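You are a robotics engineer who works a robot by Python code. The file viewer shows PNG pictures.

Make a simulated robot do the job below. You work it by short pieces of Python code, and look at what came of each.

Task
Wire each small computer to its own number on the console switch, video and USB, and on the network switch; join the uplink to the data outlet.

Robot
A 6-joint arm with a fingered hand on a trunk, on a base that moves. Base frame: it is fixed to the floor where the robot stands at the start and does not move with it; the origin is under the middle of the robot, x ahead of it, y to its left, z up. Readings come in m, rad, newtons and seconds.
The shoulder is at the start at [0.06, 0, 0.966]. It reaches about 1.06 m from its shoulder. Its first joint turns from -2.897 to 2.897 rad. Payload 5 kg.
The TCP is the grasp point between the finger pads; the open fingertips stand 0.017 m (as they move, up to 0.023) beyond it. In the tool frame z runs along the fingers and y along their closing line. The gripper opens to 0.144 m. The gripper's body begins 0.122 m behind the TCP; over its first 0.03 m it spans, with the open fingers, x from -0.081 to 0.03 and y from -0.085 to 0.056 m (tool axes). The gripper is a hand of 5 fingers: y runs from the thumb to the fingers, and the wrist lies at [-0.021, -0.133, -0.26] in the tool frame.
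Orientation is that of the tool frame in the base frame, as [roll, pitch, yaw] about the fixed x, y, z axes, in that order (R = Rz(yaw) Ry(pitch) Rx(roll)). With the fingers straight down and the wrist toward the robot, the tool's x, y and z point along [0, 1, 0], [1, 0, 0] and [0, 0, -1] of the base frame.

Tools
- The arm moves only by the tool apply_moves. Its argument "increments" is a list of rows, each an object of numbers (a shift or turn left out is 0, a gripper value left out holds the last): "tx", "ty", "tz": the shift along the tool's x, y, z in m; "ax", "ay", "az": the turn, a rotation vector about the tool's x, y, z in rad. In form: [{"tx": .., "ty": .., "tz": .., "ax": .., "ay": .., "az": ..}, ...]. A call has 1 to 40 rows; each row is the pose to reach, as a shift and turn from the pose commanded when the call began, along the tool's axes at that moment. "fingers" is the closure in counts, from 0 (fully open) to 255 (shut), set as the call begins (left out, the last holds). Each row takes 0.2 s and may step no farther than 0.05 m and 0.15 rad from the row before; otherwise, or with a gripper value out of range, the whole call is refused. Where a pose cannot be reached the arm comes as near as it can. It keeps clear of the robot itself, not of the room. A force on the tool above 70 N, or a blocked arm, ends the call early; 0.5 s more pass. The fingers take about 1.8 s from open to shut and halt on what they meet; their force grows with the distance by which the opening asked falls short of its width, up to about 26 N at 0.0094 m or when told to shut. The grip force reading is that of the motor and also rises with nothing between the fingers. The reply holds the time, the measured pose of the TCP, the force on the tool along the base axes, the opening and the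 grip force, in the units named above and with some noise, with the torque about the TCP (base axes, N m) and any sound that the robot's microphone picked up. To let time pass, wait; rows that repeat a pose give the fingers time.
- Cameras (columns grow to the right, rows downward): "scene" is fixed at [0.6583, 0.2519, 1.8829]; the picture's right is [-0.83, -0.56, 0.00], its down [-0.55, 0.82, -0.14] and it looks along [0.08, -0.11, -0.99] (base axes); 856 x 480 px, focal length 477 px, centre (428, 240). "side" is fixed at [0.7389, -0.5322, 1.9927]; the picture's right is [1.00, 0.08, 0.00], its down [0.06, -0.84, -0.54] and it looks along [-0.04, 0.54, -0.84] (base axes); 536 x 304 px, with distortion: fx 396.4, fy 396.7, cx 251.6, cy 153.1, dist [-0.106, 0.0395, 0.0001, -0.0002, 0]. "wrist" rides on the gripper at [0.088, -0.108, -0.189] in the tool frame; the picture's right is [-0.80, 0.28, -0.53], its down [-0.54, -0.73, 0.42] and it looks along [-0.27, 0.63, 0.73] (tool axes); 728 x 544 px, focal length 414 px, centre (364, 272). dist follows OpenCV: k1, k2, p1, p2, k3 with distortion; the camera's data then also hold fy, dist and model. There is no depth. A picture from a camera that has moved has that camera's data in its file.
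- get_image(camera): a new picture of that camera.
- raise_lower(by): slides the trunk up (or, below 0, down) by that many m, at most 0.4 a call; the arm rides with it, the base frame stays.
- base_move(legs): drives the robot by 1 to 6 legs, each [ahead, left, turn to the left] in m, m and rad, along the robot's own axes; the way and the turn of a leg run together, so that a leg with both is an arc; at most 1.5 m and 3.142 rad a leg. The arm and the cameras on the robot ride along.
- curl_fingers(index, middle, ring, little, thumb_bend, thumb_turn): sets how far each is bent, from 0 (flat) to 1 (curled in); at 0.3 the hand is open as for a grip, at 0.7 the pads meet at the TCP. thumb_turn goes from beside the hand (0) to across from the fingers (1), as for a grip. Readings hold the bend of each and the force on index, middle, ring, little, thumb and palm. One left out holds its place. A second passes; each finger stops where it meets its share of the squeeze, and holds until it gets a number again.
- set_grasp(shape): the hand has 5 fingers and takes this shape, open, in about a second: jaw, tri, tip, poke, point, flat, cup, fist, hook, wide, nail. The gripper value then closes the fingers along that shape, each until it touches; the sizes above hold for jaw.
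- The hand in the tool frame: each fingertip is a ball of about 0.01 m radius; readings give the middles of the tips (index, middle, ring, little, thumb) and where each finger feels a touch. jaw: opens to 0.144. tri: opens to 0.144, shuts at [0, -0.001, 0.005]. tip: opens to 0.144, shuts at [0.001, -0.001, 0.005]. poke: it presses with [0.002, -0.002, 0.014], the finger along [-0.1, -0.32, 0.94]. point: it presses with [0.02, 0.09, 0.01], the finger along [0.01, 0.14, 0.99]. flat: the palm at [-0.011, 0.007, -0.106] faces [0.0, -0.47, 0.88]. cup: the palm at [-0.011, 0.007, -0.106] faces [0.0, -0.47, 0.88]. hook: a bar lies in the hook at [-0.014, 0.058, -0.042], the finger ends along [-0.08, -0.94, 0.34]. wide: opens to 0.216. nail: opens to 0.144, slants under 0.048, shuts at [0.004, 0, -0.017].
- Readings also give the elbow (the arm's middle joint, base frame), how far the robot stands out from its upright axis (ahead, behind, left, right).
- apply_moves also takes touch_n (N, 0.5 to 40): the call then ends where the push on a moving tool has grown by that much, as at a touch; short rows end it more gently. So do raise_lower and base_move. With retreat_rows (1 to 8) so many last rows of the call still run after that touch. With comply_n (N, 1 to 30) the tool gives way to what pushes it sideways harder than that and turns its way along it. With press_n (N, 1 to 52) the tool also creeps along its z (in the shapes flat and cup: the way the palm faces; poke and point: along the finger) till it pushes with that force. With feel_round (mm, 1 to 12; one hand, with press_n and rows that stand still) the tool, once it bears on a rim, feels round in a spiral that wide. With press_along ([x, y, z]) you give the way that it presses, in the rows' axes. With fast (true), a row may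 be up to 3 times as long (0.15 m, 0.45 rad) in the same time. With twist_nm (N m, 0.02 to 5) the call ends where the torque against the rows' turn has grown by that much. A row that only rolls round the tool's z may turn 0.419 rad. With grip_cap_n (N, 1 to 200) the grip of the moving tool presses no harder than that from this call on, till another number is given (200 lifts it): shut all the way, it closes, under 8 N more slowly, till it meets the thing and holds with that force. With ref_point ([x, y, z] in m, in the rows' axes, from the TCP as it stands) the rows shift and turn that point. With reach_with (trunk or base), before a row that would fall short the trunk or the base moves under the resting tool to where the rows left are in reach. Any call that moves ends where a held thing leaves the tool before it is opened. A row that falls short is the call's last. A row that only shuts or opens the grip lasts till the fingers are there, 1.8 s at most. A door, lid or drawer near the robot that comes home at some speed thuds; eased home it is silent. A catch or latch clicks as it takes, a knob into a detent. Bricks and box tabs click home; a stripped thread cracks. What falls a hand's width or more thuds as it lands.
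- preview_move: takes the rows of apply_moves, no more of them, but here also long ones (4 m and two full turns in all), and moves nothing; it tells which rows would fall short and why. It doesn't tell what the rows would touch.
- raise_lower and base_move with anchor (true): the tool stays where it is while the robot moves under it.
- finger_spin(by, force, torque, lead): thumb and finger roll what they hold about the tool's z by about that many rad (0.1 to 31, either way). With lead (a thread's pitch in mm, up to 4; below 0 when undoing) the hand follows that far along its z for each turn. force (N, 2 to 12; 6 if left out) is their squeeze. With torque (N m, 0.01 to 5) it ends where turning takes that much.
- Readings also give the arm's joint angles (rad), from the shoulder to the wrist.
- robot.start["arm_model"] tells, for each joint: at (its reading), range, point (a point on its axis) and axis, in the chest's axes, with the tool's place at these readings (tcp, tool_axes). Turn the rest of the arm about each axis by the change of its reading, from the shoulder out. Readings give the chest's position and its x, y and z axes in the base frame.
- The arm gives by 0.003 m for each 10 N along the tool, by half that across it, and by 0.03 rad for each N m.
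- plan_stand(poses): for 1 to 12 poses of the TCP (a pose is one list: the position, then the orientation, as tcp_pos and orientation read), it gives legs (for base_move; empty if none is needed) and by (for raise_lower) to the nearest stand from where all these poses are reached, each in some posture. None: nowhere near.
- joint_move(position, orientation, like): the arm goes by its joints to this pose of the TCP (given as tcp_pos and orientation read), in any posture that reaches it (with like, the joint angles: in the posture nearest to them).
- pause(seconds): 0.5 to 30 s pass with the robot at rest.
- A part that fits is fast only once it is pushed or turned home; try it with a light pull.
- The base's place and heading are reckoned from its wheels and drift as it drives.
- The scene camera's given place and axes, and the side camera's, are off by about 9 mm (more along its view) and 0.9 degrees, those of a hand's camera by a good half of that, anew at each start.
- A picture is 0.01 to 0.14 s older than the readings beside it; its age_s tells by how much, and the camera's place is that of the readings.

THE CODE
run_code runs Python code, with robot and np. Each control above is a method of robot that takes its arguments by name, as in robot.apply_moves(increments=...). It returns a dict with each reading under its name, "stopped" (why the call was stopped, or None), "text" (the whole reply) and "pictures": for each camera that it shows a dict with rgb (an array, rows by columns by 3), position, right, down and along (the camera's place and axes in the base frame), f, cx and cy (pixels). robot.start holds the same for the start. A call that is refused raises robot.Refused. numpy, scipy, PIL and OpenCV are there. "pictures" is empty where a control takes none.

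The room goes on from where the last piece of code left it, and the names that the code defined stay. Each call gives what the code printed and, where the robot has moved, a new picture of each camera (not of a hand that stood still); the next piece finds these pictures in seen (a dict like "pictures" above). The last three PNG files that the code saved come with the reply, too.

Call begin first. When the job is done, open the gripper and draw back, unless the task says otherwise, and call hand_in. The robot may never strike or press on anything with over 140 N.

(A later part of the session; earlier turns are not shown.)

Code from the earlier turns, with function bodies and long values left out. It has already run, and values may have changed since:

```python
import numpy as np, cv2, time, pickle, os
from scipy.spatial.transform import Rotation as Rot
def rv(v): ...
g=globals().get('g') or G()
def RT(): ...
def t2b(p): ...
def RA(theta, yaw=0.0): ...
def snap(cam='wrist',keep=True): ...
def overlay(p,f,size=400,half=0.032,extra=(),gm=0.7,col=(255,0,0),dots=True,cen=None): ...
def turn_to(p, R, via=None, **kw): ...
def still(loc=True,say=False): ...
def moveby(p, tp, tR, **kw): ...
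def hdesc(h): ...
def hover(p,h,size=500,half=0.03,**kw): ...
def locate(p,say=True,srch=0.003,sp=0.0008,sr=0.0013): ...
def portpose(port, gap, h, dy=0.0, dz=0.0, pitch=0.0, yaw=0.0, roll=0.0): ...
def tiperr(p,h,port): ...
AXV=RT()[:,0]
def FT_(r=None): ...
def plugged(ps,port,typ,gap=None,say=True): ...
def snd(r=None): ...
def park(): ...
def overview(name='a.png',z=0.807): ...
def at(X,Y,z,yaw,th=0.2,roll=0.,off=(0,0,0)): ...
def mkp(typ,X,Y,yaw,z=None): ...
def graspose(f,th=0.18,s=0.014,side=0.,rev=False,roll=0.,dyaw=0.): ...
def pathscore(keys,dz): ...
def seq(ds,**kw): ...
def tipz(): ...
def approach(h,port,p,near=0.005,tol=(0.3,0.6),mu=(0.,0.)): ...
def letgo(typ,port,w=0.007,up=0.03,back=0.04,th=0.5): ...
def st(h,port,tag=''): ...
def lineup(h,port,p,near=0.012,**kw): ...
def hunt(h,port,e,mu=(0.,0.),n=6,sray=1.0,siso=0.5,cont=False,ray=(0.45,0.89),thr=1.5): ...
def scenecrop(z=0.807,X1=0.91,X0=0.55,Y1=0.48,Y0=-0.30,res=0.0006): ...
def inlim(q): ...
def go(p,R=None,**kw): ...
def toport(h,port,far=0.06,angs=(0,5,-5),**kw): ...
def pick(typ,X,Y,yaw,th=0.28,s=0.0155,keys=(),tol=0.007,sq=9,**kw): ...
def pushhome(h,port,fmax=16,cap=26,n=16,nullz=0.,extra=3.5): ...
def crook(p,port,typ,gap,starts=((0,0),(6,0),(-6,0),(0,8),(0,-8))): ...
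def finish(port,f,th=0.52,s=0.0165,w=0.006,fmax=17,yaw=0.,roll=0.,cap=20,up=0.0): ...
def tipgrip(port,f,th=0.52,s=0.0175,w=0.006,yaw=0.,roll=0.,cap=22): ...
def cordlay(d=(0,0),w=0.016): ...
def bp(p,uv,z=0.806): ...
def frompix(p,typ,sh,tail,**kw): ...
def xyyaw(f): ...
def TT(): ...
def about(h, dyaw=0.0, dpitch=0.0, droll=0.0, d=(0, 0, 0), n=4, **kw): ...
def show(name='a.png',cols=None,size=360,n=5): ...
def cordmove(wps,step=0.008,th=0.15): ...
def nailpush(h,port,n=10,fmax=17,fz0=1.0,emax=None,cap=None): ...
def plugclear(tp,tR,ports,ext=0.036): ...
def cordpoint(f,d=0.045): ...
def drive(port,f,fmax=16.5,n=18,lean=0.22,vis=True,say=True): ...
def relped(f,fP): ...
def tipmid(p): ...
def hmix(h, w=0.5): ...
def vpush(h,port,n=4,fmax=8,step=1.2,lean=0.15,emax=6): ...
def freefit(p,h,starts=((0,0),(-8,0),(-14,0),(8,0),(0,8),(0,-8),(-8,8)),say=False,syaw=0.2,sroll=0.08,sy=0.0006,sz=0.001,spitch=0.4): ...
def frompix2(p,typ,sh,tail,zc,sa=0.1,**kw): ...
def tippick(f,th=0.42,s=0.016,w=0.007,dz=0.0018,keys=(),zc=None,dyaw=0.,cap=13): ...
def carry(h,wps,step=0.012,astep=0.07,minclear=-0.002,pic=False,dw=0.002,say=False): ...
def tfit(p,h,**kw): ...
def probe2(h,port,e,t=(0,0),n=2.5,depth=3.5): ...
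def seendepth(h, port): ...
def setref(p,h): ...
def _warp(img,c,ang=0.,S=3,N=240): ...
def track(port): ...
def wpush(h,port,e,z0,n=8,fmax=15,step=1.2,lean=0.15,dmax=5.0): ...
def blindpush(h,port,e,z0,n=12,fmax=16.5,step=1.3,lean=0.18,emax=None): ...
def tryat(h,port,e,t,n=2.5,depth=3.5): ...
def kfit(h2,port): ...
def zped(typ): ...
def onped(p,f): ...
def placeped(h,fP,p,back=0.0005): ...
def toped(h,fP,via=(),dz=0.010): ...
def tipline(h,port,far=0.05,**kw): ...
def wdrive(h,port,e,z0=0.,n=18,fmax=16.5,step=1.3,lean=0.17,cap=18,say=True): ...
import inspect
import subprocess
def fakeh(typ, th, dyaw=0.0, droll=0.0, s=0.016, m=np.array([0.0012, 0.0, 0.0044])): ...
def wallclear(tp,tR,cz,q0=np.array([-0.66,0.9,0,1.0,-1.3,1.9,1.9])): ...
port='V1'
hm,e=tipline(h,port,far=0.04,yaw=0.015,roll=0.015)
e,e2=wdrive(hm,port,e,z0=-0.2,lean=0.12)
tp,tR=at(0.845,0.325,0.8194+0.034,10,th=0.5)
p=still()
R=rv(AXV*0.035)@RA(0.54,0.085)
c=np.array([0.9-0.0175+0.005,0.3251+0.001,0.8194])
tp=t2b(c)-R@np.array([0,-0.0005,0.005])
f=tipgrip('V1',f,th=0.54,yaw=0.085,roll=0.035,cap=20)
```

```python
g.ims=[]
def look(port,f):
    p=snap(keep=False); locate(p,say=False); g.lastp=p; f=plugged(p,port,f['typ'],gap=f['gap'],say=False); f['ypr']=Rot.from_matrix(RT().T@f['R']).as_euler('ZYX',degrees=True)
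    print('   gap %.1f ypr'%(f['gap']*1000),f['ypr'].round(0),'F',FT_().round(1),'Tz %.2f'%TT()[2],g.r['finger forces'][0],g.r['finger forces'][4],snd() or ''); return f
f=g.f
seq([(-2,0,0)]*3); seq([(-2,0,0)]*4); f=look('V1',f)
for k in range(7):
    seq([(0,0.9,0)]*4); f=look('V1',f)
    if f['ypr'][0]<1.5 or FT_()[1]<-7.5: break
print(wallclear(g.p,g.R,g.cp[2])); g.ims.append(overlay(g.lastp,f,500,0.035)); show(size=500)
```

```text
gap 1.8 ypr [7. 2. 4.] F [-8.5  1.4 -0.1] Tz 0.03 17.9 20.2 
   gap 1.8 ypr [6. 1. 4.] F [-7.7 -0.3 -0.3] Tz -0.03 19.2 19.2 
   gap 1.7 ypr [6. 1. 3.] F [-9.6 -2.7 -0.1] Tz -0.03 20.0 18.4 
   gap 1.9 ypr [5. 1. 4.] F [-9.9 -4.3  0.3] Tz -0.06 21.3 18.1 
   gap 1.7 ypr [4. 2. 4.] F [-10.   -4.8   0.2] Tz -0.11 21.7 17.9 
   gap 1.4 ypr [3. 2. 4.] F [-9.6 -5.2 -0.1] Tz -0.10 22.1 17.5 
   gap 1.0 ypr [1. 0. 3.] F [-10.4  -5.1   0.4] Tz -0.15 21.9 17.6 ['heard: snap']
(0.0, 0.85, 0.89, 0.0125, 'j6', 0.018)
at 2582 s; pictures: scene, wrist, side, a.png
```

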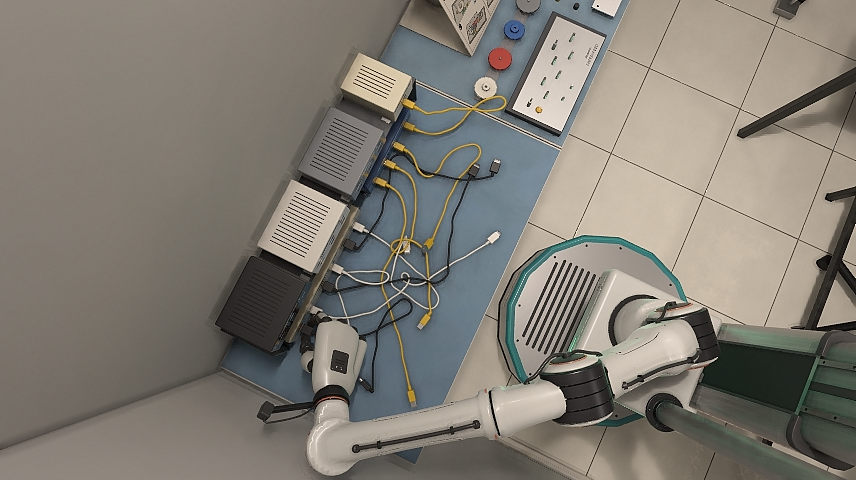

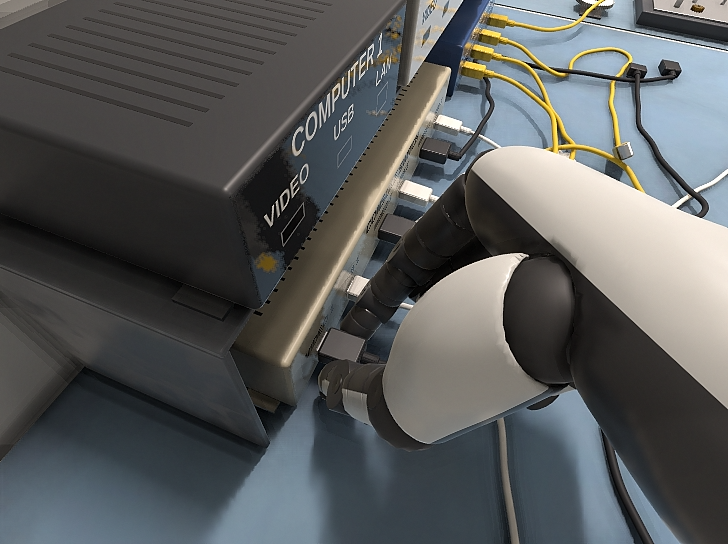

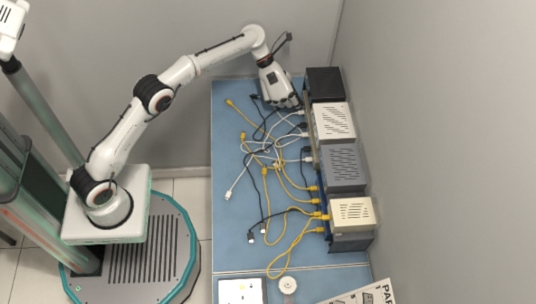

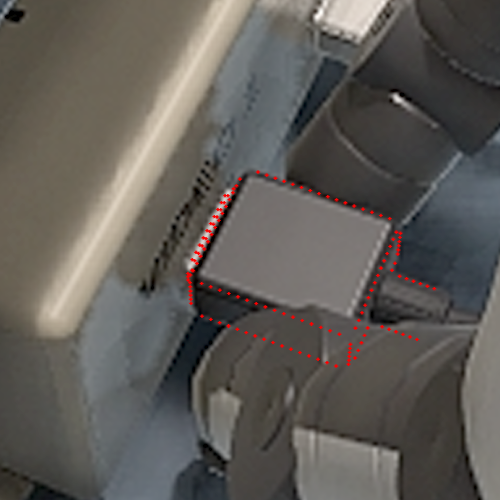

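```python
g.ims=[]
def square(port,f,n=10,fmax=16.5,step=1.2):
    # push home, steering the tail by the seen skew
    for k in range(n):
        F=FT_(); yw=f['ypr'][0]; dy=float(np.clip(0.22*yw,-0.9,0.9))
        if abs(F[1])>7.5 and dy*F[1]<0: dy=0.
        dx=step if abs(yw)<3.5 and F[0]>-fmax else (0.0 if F[0]>-13 else -0.5)
        seq([(dx,dy,float(np.clip(F[2]*0.3,-0.6,0.6)))]*4); f=look(port,f)
        if f['gap']<0.00035 and FT_()[0]<-fmax+1.5: break
    return f
f=square('V1',f,n=7); print(wallclear(g.p,g.R,g.cp[2])); g.ims.append(overlay(g.lastp,f,500,0.035))
if f['gap']<0.0005:
    letgo('K','V1',w=0.005)
    tp,tR=at(0.845,0.325,0.8194+0.034,10,th=0.5); go(tp,tR,step=0.01,minclear=0.0,say=False); p=still()
    f=plugged(p,'V1','K'); g.ims.append(overlay(p,f,500,0.035)); plugged(p,'U1','W'); plugged(p,'V2','K')
show(size=500)
```

```text
gap 1.0 ypr [3. 2. 4.] F [-10.9  -5.2  -0.6] Tz -0.13 21.8 17.2 
   gap 1.0 ypr [3. 2. 3.] F [-11.5  -6.4   0.2] Tz -0.20 21.6 16.3 
   gap 0.5 ypr [3. 2. 4.] F [-13.3  -8.    0.1] Tz -0.21 23.0 15.7 
   gap 0.3 ypr [3. 2. 4.] F [-13.7  -8.    0.1] Tz -0.22 23.0 15.9 
   gap 0.2 ypr [3. 0. 4.] F [-16.1  -8.2   0.4] Tz -0.27 23.3 16.1 
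(0.0, 0.8, 0.84, 0.0089, 'j6', 0.0146)
V1 gap 0.3 mm off [ 0.2 -0.3] ypr [ 2.1 -1.1  3.6] rms 0.09
U1 gap 0.2 mm off [ 0.  -0.1] ypr [-0.5 -0.8  0.8] rms 0.19
V2 gap 0.1 mm off [ 0. -0.] ypr [ 0.6 -0.8 -0.3] rms 0.17
at 2595 s; pictures: scene, wrist, side, a.png
```

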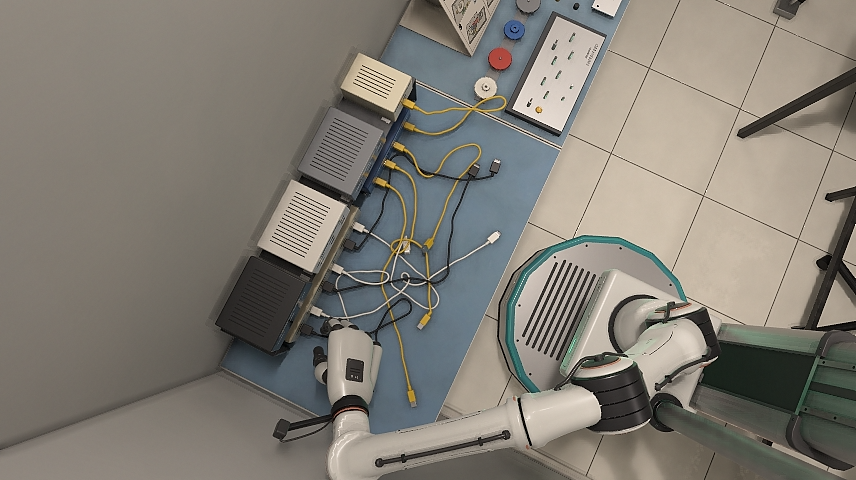

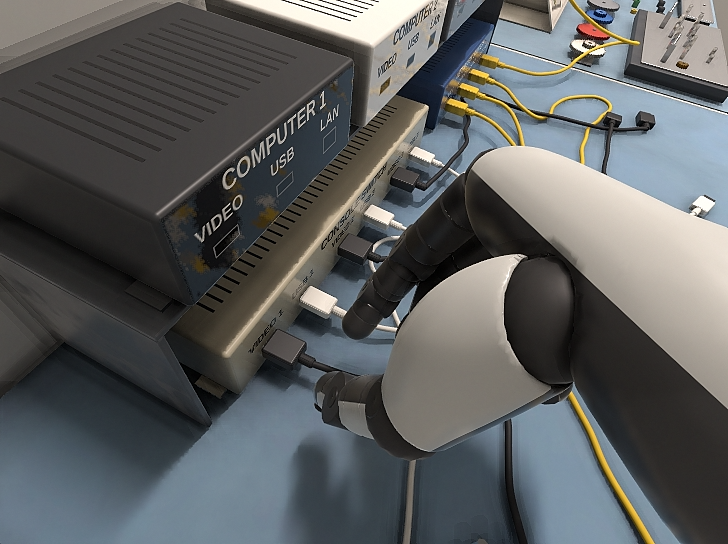

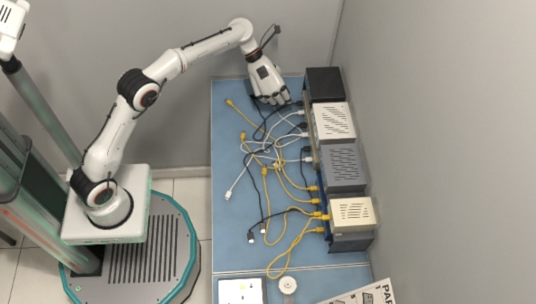

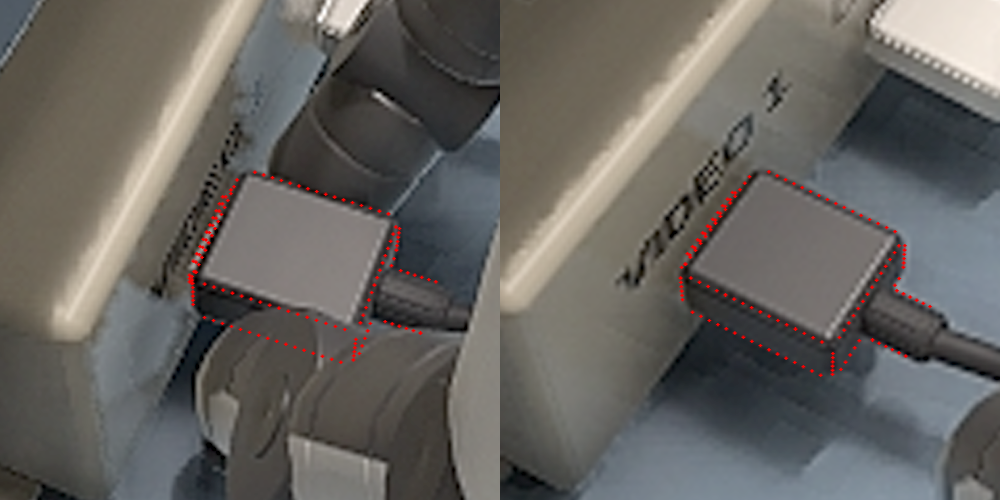

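```python
g.ims=[]
go(g.p+RT()@[-0.03,-0.02,0.05],minclear=0.0,say=False)
def checkports(Y,items,z=0.87,X=0.82,yaw=0,th=0.5):
    tp,tR=at(X,Y,z,yaw,th); turn_to(tp,tR,minclear=0.003,say=False); p=still(); out={}
    for pt in items:
        ty='K' if 'V' in pt else 'W' if (pt[0]=='U' and pt!='UP') or pt.endswith('U') else 'Y'
        out[pt]=plugged(p,pt,ty)
    return p,out
go(*at(0.82,0.14,0.91,0,0.5),minclear=0.003,say=False)
p,o=checkports(0.14,['U2','V3','U3'],z=0.88)
p,o=checkports(-0.06,['L1','L2','L3','UP','OUT'],z=0.88)
park(); overview()
```

```text
U2 gap -0.0 mm off [ 0.2 -0.2] ypr [-1.3 -0.4  2.6] rms 0.19
V3 gap 0.2 mm off [ 0.1 -0.2] ypr [ 1.  -0.3  0.7] rms 0.11
U3 gap 0.1 mm off [ 0.  -0.1] ypr [-0.8 -2.4  1.6] rms 0.22
L1 gap -0.1 mm off [ 0.2 -0.2] ypr [ 0.3 -1.   0.8] rms 0.37
L2 gap 0.3 mm off [ 0.1 -0.1] ypr [-1.1  0.2  1.2] rms 0.41
L3 gap 0.3 mm off [ 0.  -0.1] ypr [-1.7 -1.6  1. ] rms 0.43
UP gap 0.3 mm off [-0.2  0.2] ypr [ 1.6 -0.3 -0.2] rms 0.43
OUT gap 0.3 mm off [-0.1  0.3] ypr [-0.2 -0.8 -1.9] rms 0.43
at 2609 s; pictures: scene, wrist, side, a.png
```

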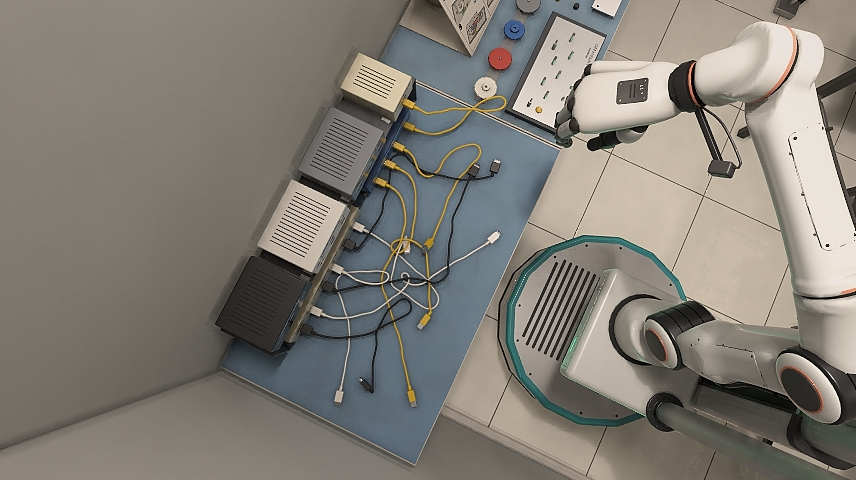

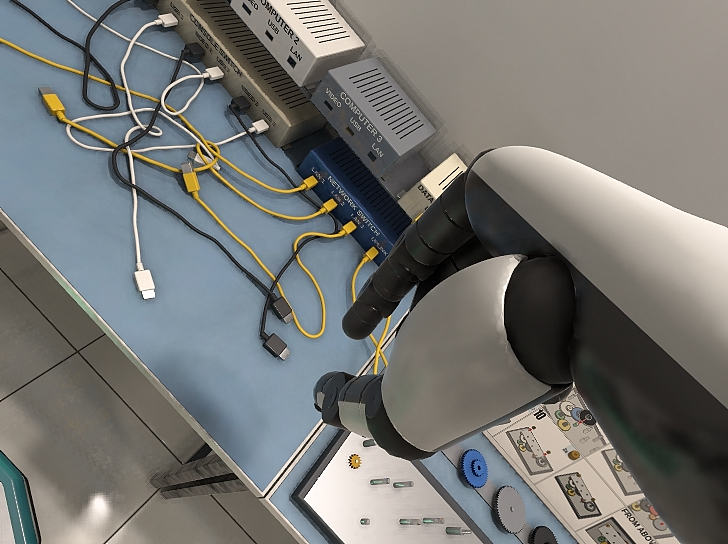

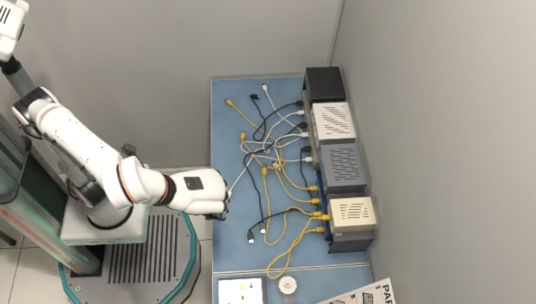

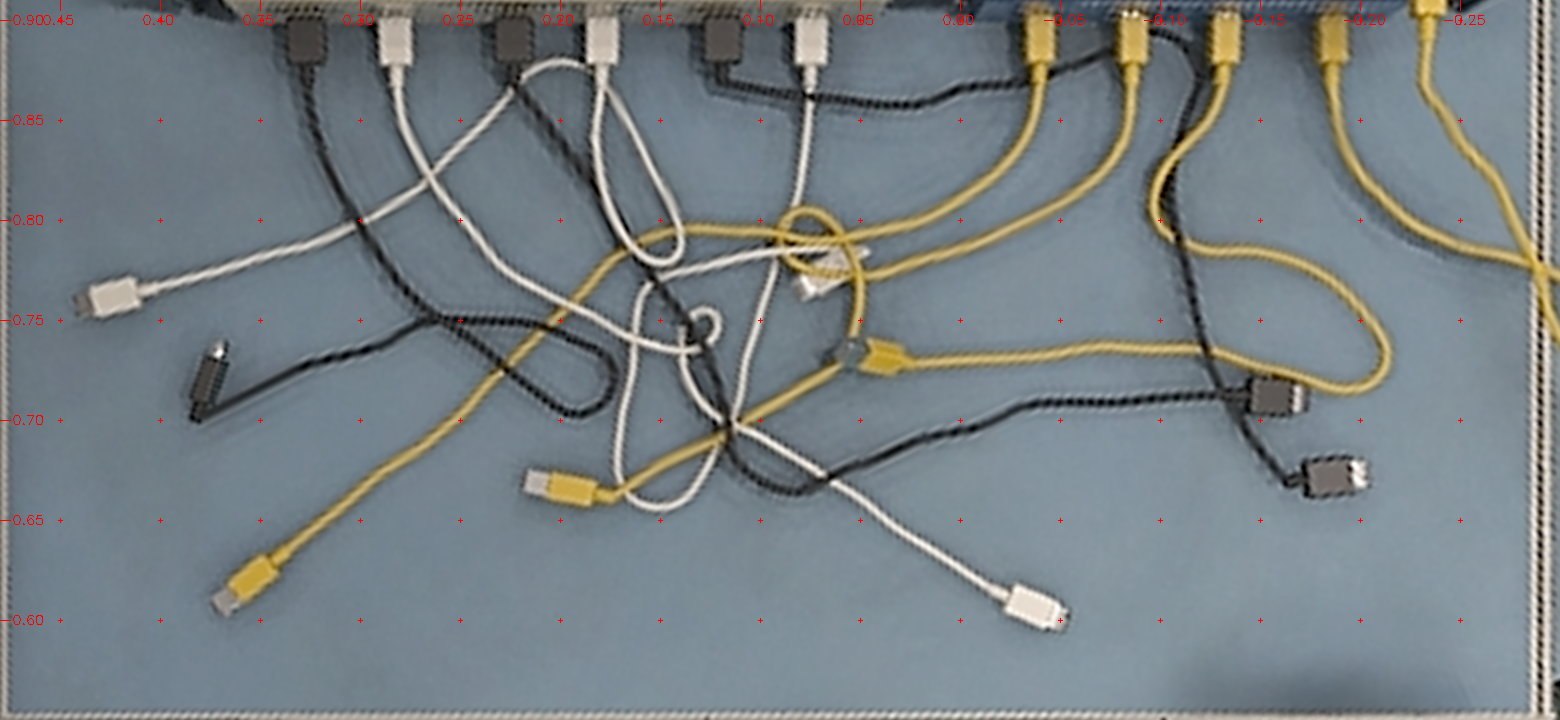

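```python
def src(n):
    try: return inspect.getsource(globals()[n])
    except Exception: return subprocess.run("grep -h -A25 '^def %s(' lib[0-9].py lib9b.py lib1[0-9].py lib2[0-9].py | awk '/^def %s\\(/{buf=\"\";on=1;buf=$0\"\\n\";next} /^def |^--/{on=0} on{buf=buf $0\"\\n\"} END{printf \"%%s\",buf}'"%(n,n),shell=True,capture_output=True,text=True).stdout+' # (lib) now: '+str(inspect.signature(globals()[n]))
for n in ['toport','lineup','approach','hunt','about','nailpush']: print(src(n))
```

```text
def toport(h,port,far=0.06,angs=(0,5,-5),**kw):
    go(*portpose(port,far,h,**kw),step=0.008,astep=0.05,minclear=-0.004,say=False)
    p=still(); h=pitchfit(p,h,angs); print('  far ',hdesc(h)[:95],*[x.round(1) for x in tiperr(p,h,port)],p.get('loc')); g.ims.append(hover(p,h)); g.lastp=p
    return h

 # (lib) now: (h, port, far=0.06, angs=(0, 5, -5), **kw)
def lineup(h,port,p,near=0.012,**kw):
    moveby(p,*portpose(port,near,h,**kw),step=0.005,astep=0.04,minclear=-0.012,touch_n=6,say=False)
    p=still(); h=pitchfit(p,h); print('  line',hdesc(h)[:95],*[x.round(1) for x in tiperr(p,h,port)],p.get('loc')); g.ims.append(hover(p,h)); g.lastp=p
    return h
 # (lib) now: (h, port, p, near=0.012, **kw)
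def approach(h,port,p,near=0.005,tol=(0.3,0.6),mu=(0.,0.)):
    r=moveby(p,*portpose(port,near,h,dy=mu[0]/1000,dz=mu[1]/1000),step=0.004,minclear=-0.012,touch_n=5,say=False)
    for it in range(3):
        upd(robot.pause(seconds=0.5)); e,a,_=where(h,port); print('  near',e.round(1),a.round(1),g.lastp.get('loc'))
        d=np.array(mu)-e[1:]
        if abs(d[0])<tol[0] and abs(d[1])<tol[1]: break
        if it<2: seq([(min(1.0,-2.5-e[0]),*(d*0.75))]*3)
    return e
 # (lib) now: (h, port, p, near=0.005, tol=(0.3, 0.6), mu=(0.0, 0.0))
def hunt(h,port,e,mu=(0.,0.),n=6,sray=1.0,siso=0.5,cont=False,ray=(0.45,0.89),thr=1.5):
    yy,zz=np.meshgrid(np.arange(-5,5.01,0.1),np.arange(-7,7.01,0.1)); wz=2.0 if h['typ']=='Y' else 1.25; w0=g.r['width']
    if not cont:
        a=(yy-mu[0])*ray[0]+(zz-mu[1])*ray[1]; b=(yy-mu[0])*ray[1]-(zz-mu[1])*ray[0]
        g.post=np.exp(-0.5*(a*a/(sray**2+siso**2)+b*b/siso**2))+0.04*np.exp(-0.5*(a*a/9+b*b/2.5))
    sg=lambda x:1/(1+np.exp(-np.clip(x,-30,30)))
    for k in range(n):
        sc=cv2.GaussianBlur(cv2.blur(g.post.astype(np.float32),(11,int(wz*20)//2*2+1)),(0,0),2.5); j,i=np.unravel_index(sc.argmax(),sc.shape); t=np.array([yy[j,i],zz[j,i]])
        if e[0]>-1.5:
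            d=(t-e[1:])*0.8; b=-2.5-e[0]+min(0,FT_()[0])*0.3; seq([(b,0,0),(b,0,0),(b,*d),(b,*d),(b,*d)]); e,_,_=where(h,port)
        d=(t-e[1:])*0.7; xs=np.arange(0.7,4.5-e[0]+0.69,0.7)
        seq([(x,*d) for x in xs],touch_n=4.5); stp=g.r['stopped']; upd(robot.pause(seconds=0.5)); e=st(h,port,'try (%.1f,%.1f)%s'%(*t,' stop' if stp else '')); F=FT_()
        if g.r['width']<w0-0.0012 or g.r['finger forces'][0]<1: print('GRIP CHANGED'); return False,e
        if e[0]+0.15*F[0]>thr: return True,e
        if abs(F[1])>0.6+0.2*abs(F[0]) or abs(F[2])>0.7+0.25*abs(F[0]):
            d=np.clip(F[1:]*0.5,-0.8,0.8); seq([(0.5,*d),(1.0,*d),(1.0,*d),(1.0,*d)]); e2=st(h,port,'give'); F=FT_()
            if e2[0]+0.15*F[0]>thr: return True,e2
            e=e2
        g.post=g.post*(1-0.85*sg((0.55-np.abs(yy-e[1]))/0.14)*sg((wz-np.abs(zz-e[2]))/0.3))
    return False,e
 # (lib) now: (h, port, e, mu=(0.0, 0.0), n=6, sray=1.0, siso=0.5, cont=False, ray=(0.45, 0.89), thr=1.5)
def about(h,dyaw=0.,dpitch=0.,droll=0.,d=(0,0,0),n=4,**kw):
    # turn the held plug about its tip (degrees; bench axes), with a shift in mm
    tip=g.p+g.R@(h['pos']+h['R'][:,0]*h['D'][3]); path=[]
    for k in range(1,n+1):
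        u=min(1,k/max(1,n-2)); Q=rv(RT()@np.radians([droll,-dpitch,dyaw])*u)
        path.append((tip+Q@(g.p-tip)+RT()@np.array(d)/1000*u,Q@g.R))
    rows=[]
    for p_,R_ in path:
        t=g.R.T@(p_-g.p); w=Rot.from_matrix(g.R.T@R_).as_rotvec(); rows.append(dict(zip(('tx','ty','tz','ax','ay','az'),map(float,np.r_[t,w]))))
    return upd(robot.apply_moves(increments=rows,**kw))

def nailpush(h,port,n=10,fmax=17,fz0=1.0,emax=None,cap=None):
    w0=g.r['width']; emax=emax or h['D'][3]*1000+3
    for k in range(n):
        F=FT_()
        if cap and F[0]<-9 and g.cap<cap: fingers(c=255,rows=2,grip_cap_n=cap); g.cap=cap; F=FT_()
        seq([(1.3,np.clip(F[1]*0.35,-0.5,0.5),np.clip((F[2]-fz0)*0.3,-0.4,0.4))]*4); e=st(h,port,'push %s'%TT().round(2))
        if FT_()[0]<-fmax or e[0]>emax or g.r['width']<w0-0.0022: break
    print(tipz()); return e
at 2609 s; pictures: none, as the robot has not moved
```

```python
g.ims=[]
keys=[at(0.68,0.31,0.90,100,0.34),at(0.75,0.26,0.94,50,0.34),at(0.82,0.25,0.94,5,0.34),at(0.885,0.25,0.937,0,0.34)]
tp,tR=graspose(mkp('Y',0.6131,0.3635,130.5),0.34,0.017)
print([(z,round(pathscore([(tp+[0,0,0.05],tR),(tp,tR)]+keys,z-g.cp[2]),2)) for z in (0.87,0.92,0.97,1.03,1.1,1.15)])
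h=pick('Y',0.6131,0.3635,130.5,th=0.34,s=0.017,keys=keys)
print(hdesc(h),tipz(),g.cp); show(size=400)
```

```text
[(0.87, -1), (0.92, np.float64(-0.01)), (0.97, 0.1), (1.03, np.float64(0.06)), (1.1, np.float64(-0.13)), (1.15, -1.13)]
trunk -1 [(np.float64(-1.01), 0.82), (np.float64(-1.0), 0.87), (np.float64(-0.01), 0.92), (np.float64(0.09), 0.97), (np.float64(0.04), 1.03), (np.float64(-0.15), 1.1)]
trunk 0.09
hover Y pos [0.6139 0.3626 0.8059] yaw/pitch/roll [129.8  -0.    0.2] n 1 rms 0.16 sd [0.15 0.14 0.27] moved 0.0012 0.01 edge 67 loc None w 0.0215
down t 2626.6 ballz [ 8.7 10.8] touch-tip [None, [-5.3, 7.7, 10.8]] ff 0.1 2.9 F [ 0.  -1.   2.8] w 0.0225 [0.1, 0.0, 0.1, 0.0, 2.9, 0.1]
height fix -0.0011
open  Y tilt 19.6 yaw -0.3 roll 0.9 pinch(mm) [-17.6  -2.7   5.4] tip [30.4 -2.9 -1.6] rms 0.19 sd [0.14 0.14 0.27 0.85 0.79 0.47]
shut  Y tilt 20.1 yaw -1.0 roll 0.8 pinch(mm) [-17.1  -0.6   5.3] tip [29.8 -1.2 -1.7] rms 0.20 sd [0.2  0.23 0.34 1.01 0.97 0.61] 
 t 2629.2 ballz [ 9.5 10.3] touch-tip [[-0.2, -8.1, 1.2], [-1.3, 8.2, 2.7]] ff 4.6 6.2 F [-0.3  0.1  2. ] w 0.01
held  Y tilt 19.0 yaw -2.0 roll 1.4 pinch(mm) [-17.5  -1.    4.9] tip [30.6 -2.2 -2.4] rms 0.20 sd [0.21 0.29 0.43 1.   1.09 0.72] ff 3.8 3.8 w 0.009
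t 2631.1 ballz [22.  22.3] touch-tip [[0.2, -7.8, 0.5], [0.6, 8.4, 0.7]] ff 3.8 3.8 F [ 0.1 -0.2  0.2] w 0.009
cap 23.7 t 2631.8 ballz [21.2 22.4] touch-tip [[-1.7, -6.9, 1.0], [0.7, 8.4, 0.1]] ff 9.2 9.2 F [ 0.1 -0.2 -0.3] w 0.009
held  Y tilt 18.7 yaw -1.6 roll 2.1 pinch(mm) [-17.2  -1.    4.4] tip [30.5 -2.  -3.2] rms 0.28 sd [0.21 0.3  0.43 1.01 1.21 0.8 ] ff 9.3 9.3 w 0.009
Y tilt 18.7 yaw -1.6 roll 2.1 pinch(mm) [-17.2  -1.    4.4] tip [30.5 -2.  -3.2] rms 0.28 sd [0.21 0.3  0.43 1.01 1.21 0.8 ] t 2632.3 ballz [21.2 22.4] touch-tip [[-1.7, -7.5, 0.0], [-0.4, 8.7, 0.1]] ff 9.3 9.3 F [ 0.2 -0.3  0.1] w 0.009 [0.1175 0.0084 0.9697]
at 2632 s; pictures: scene, wrist, side, a.png
```

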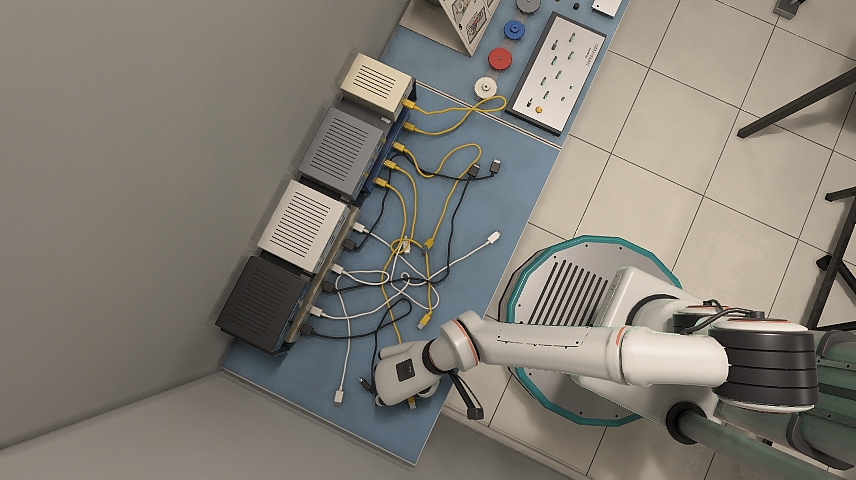

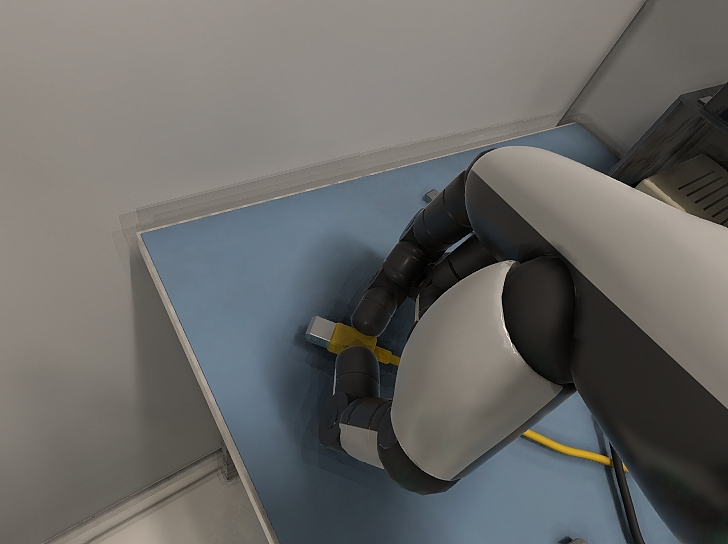

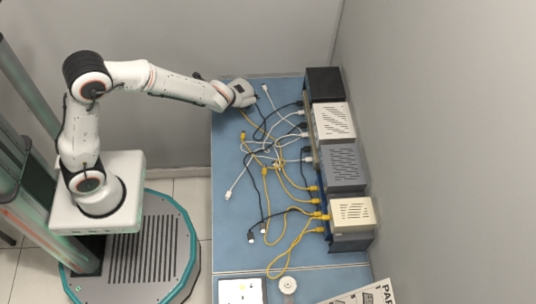

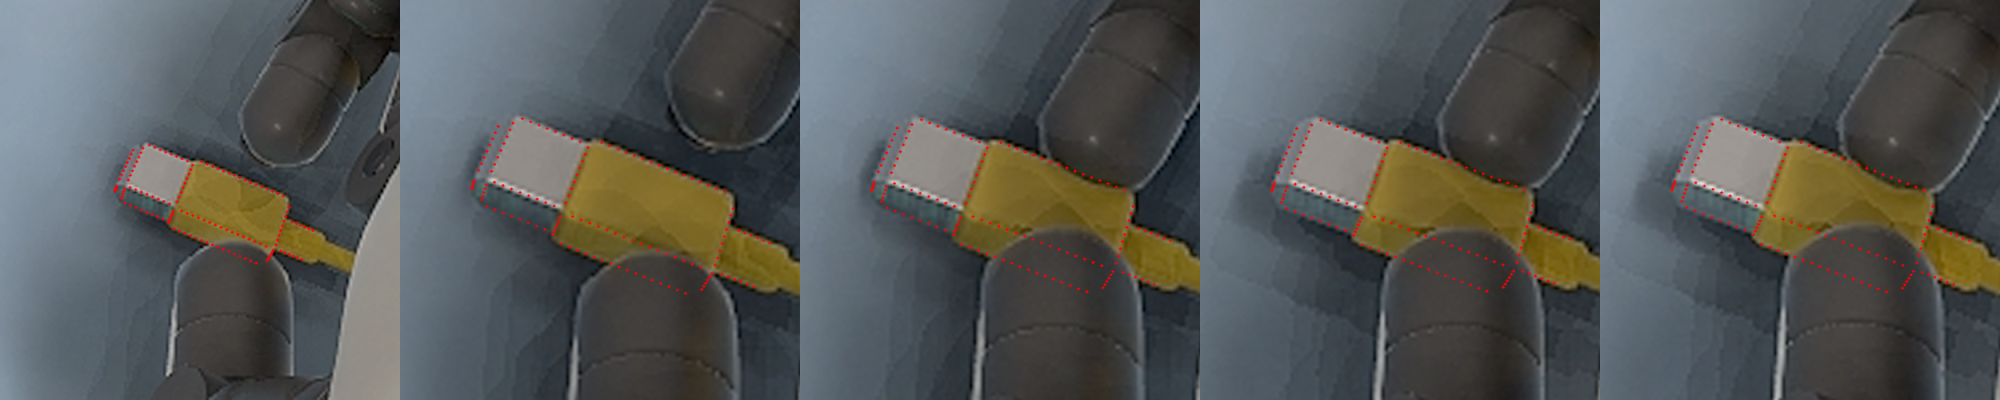

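```python
g.ims=[]
h=carry(h,[(0.625,0.345,0.845,128),(0.65,0.32,0.87,115),(0.68,0.29,0.90,95),(0.72,0.265,0.925,65),(0.77,0.25,0.935,30),(0.82,0.25,0.933,3)],step=0.008,astep=0.05,say=True); print(g.lost)
if not g.lost:
    h=toport(h,'C1L',far=0.05); h=lineup(h,'C1L',g.lastp)
show(size=450)
```

```text
[0.625, 0.345, 0.845, 128.0] t 2633.9 ballz [47.  47.3] touch-tip [[-1.9, -9.0, 0.9], [0.3, 9.3, 0.5]] ff 9.2 9.2 F [ 0.5 -0.3 -0.6] w 0.009
  [0.65, 0.32, 0.87, 115.0] t 2635.6 ballz [71.9 73.8] touch-tip [[-0.6, -7.9, 0.6], [0.7, 8.8, 2.3]] ff 9.5 9.6 F [-0.5  0.2  0. ] w 0.0087
  [0.68, 0.29, 0.9, 95.0] t 2637.7 ballz [104.1 105.1] touch-tip [[-0.9, -7.0, 1.3], [-0.3, 7.9, 3.0]] ff 9.6 9.6 F [ 0.   0.2 -1.1] w 0.0078
  [0.72, 0.265, 0.925, 65.0] t 2640.5 ballz [126.6 127.8] touch-tip [[-1.2, -6.8, 1.3], [-1.0, 8.2, 3.5]] ff 9.4 9.6 F [-0.1  0.6 -0.8] w 0.0081
  [0.77, 0.25, 0.935, 30.0] t 2643.6 ballz [139.8 139.8] touch-tip [[-0.9, -7.3, 0.9], [-0.6, 9.1, 1.7]] ff 9.8 9.9 F [0.4 0.8 0.5] w 0.0082
  [0.82, 0.25, 0.933, 3.0] t 2646.2 ballz [137.4 137.3] touch-tip [[-1.1, -7.2, 3.4], [-0.8, 7.5, 3.6]] ff 14.8 14.9 F [-0.6 -1.   0. ] w 0.0081
False
  far  Y tilt 16.4 yaw -1.9 roll 4.4 pinch(mm) [-17.3  -1.3   4.2] tip [31.2 -2.7 -4.5] rms 0.47 sd [0 [-50.5   1.2   0.6] [ 0.7 -2.4  2.1] (30, 1.13, array([-0.7, -0.7, -0.5,  1. , -0.8,  1.2]))
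  line Y tilt 15.5 yaw -2.1 roll 4.4 pinch(mm) [-17.3  -1.2   4.5] tip [31.4 -2.7 -4.6] rms 0.49 sd [0 [-12.4  -1.    0. ] [ 0.  -0.5  0.1] (10, 1.46, array([-0.9, -0.7,  0.3, -0.6, -0.2,  2. ]))
at 2651 s; pictures: scene, wrist, side, a.png
```

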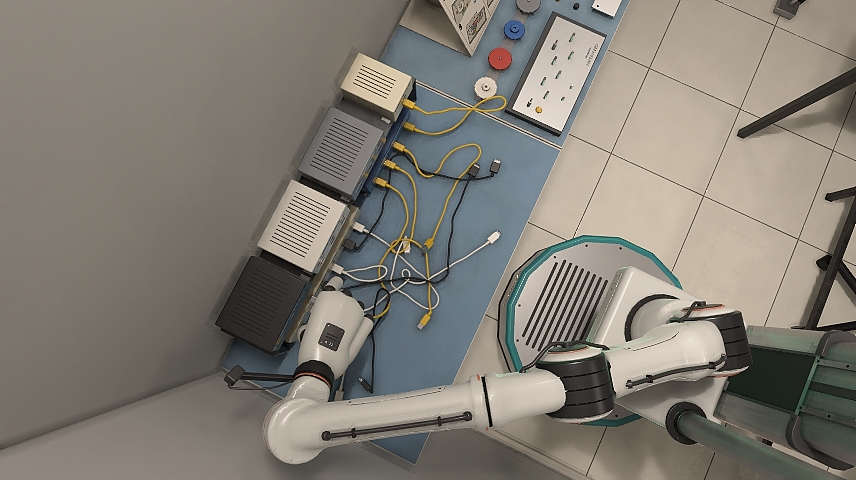

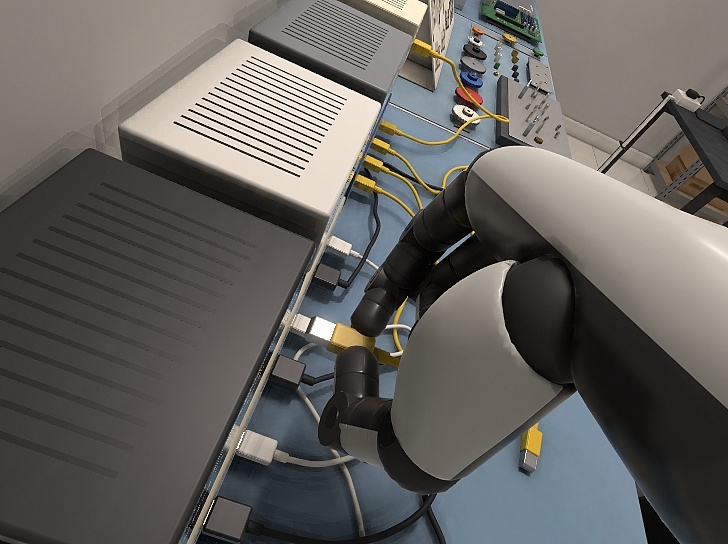

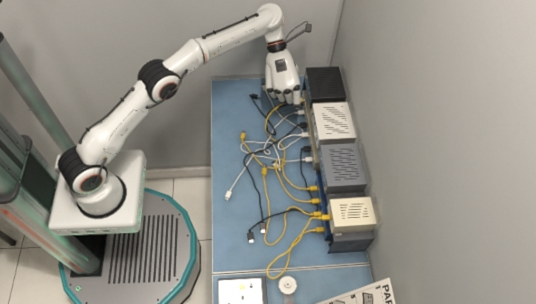

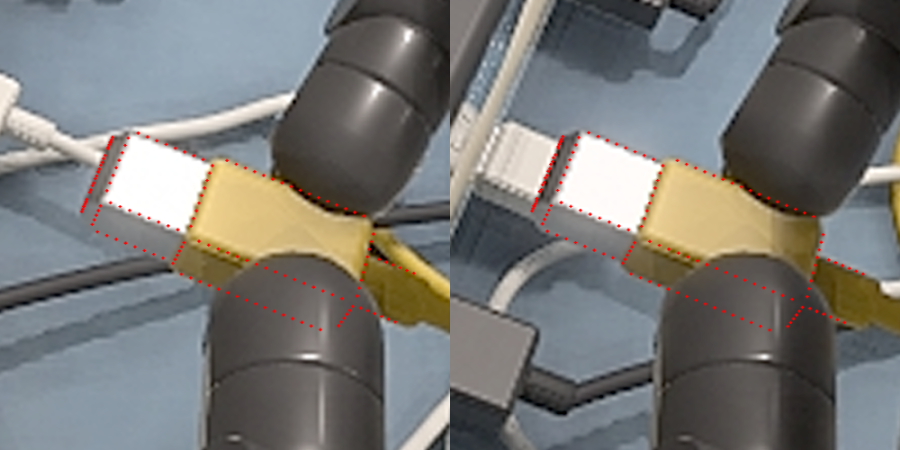

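```python
g.ims=[]; port='C1L'
print(hdesc(h['h0'])[:90]); hm=hmix(h,0.7); hm['h0']=h['h0']; print(hdesc(hm)[:90])
moveby(g.lastp,*portpose(port,0.012,hm),step=0.004,astep=0.03,minclear=-0.012,touch_n=6,say=False); p=still(); print(*[x.round(1) for x in tiperr(p,hm,port)],p.get('loc')); setref(p,hm); g.ims.append(hover(p,hm))
e=approach(hm,port,p)
ok,e=hunt(hm,port,e,n=3); print(ok,e,tipz()); g.ims.append(hover(g.lastp,hm)); show(size=450)
```

```text
Y tilt 18.7 yaw -1.6 roll 2.1 pinch(mm) [-17.2  -1.    4.4] tip [30.5 -2.  -3.2] rms 0.28 
Y tilt 17.8 yaw -1.8 roll 2.8 pinch(mm) [-17.5  -0.9   4.3] tip [31.1 -2.1 -3.6] rms 0.49 
[-11.8   0.4  -0.3] [ 0.  -0.1 -0.1] (12, 0.8, array([-1.3, -0.3, -0.7, -0.6,  0.5,  1.7]))
  near [-5.9 -0.   1.2] [ 0.  -0.1 -0.1] (10, 1.03, array([-1.1, -0.7,  0.1, -0.7,  0. ,  1.9]))
  near [-4.9 -0.4 -0.5] [ 0.1 -0.1 -0.1] (10, 1.13, array([-0.5, -0.5, -0.1, -0.6, -0.2,  1.8]))
  near [-3.8 -0.   0.1] [-0.  -0.  -0.1] (7, 0.74, array([-1. , -1.5,  0.8, -0.9, -0. ,  0.5]))
  try (-0.0,-0.0) stop [ 2.1  0.5 -0.1] F [-0.1 -0.6  0.6] Ty 0.01 ff 10.6 w 0.0084 
True [ 2.0974  0.4646 -0.0507] t 2660.7 ballz [133.4 134. ] touch-tip [[-0.4, -6.0, 0.7], [-0.5, 8.7, 2.6]] ff 10.6 10.3 F [-0.1 -0.6  0.6] w 0.0084
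at 2661 s; pictures: scene, wrist, side, a.png
```

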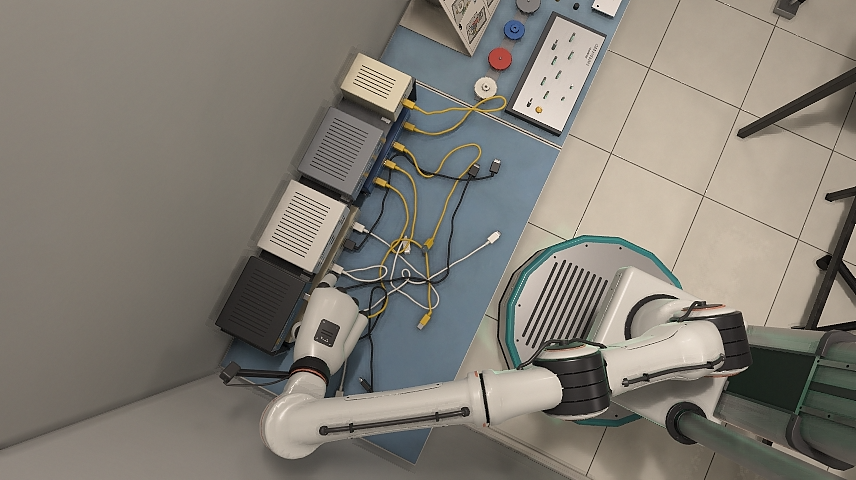

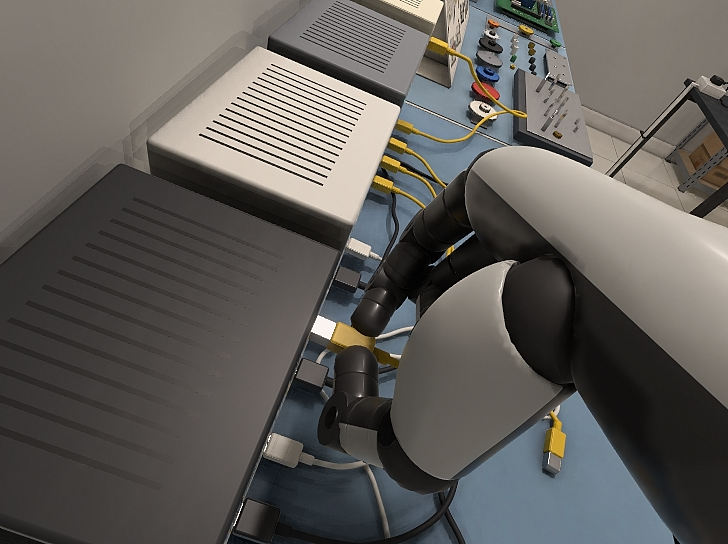

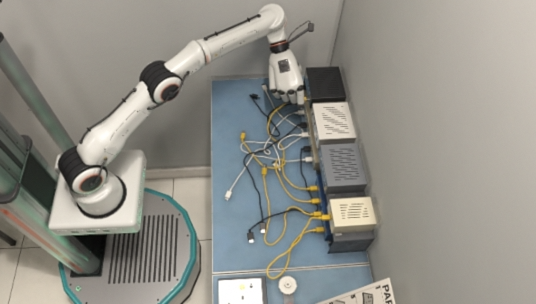

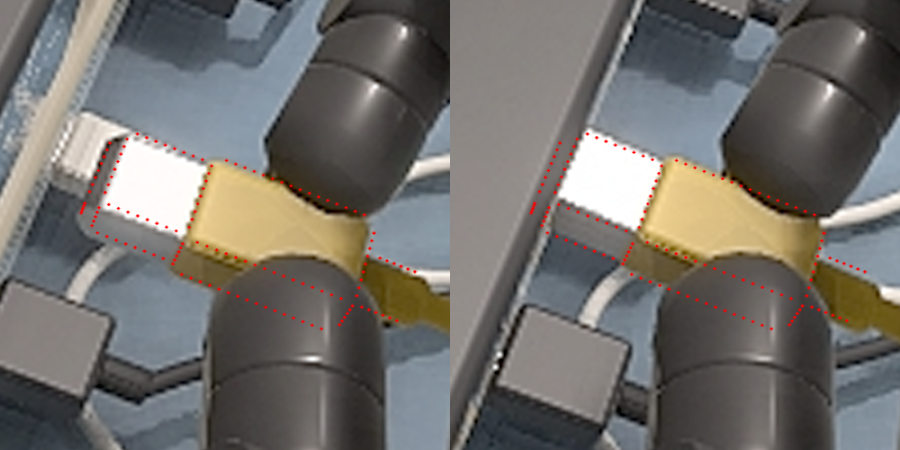

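```python
g.ims=[]
e=nailpush(hm,port,n=4,fmax=9); g.ims.append(hover(g.lastp,hm)); show(size=450)
```

```text
push [ 0.05 -0.07 -0.04] [ 3.1  0.4 -0.6] F [-4.1 -1.1  0.4] Ty -0.07 ff 21.4 w 0.0075 
  push [ 0.05 -0.08  0.  ] [ 3.5  0.  -0.4] F [-5.2 -0.9  0.9] Ty -0.08 ff 21.7 w 0.0076 
  push [ 0.04 -0.09 -0.05] [4.8 0.3 0.3] F [-6.  -1.4  1.1] Ty -0.09 ff 21.9 w 0.0076 
  push [ 0.07 -0.07  0.  ] [ 6.2 -0.6 -0. ] F [-6.  -0.7  0.4] Ty -0.07 ff 21.6 w 0.008 
t 2664.6 ballz [134.6 134.9] touch-tip [[-2.9, -7.7, 3.6], [-2.3, 8.6, 7.1]] ff 21.6 21.2 F [-6.  -0.7  0.4] w 0.008
at 2665 s; pictures: scene, wrist, side, a.png
```

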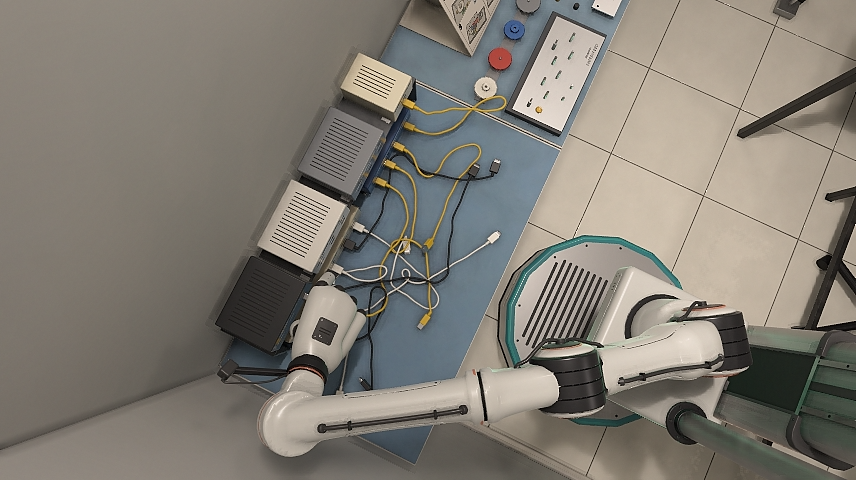

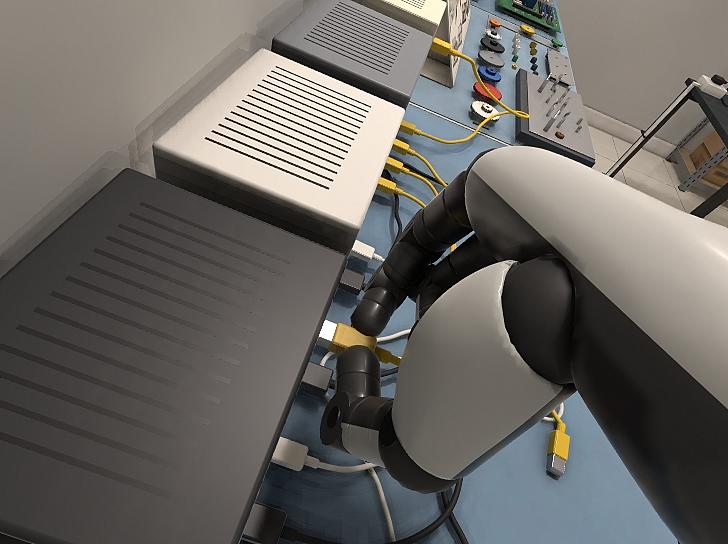

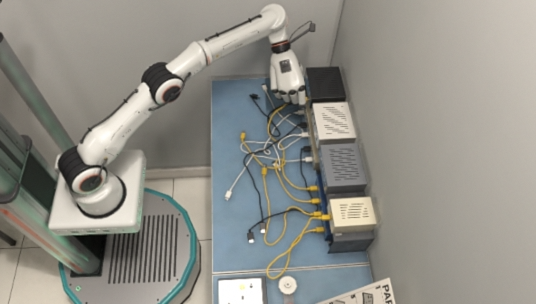

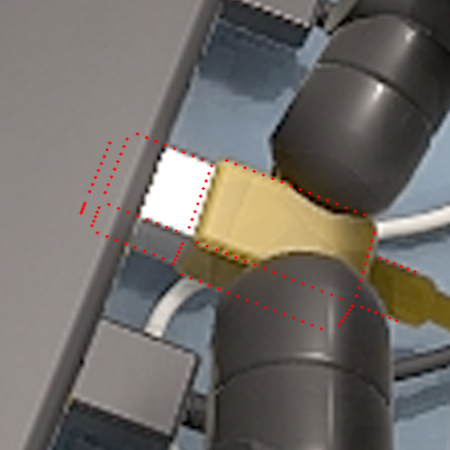

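```python
g.ims=[]
e=nailpush(hm,port,n=9,fmax=13.5,emax=15.5); g.ims.append(hover(g.lastp,hm)); show(size=450)
```

```text
push [ 0.08 -0.08  0.03] [ 7.3 -0.7  0.3] F [-8.4 -1.7  1. ] Ty -0.08 ff 21.8 w 0.0081 
  push [ 0.11 -0.17  0.01] [ 7.8 -0.6 -0. ] F [-11.4  -2.5   1.8] Ty -0.17 ff 22.6 w 0.008 
  push [ 0.06 -0.15  0.02] [ 9.  -1.7  0.1] F [-10.3  -1.    1.7] Ty -0.15 ff 21.8 w 0.008 
  push [ 0.06 -0.12  0.03] [ 9.4 -1.5  0.4] F [-11.7  -0.1   1.7] Ty -0.12 ff 21.3 w 0.0078 
  push [ 0.04 -0.18  0.02] [11.8 -1.4  0.6] F [-11.4   1.1   1.1] Ty -0.18 ff 19.5 w 0.008 
  push [ 0.04 -0.18 -0.01] [12.3 -1.   0.9] F [-11.8   1.5   1.3] Ty -0.18 ff 19.6 w 0.0081 
  push [ 0.01 -0.16  0.04] [14.2 -0.7  0.3] F [-12.5  -0.2   1.9] Ty -0.16 ff 21.3 w 0.0084 ['heard: snap']
  push [-0.02 -0.17 -0.06] [15.6 -0.3  0.9] F [-15.4  -1.5   0.9] Ty -0.17 ff 22.6 w 0.0081 
t 2671.9 ballz [136.1 136.9] touch-tip [[-2.7, -7.0, 2.2], [-3.2, 8.4, 4.6]] ff 22.6 22.2 F [-15.4  -1.5   0.9] w 0.0081
at 2672 s; pictures: scene, wrist, side, a.png
```

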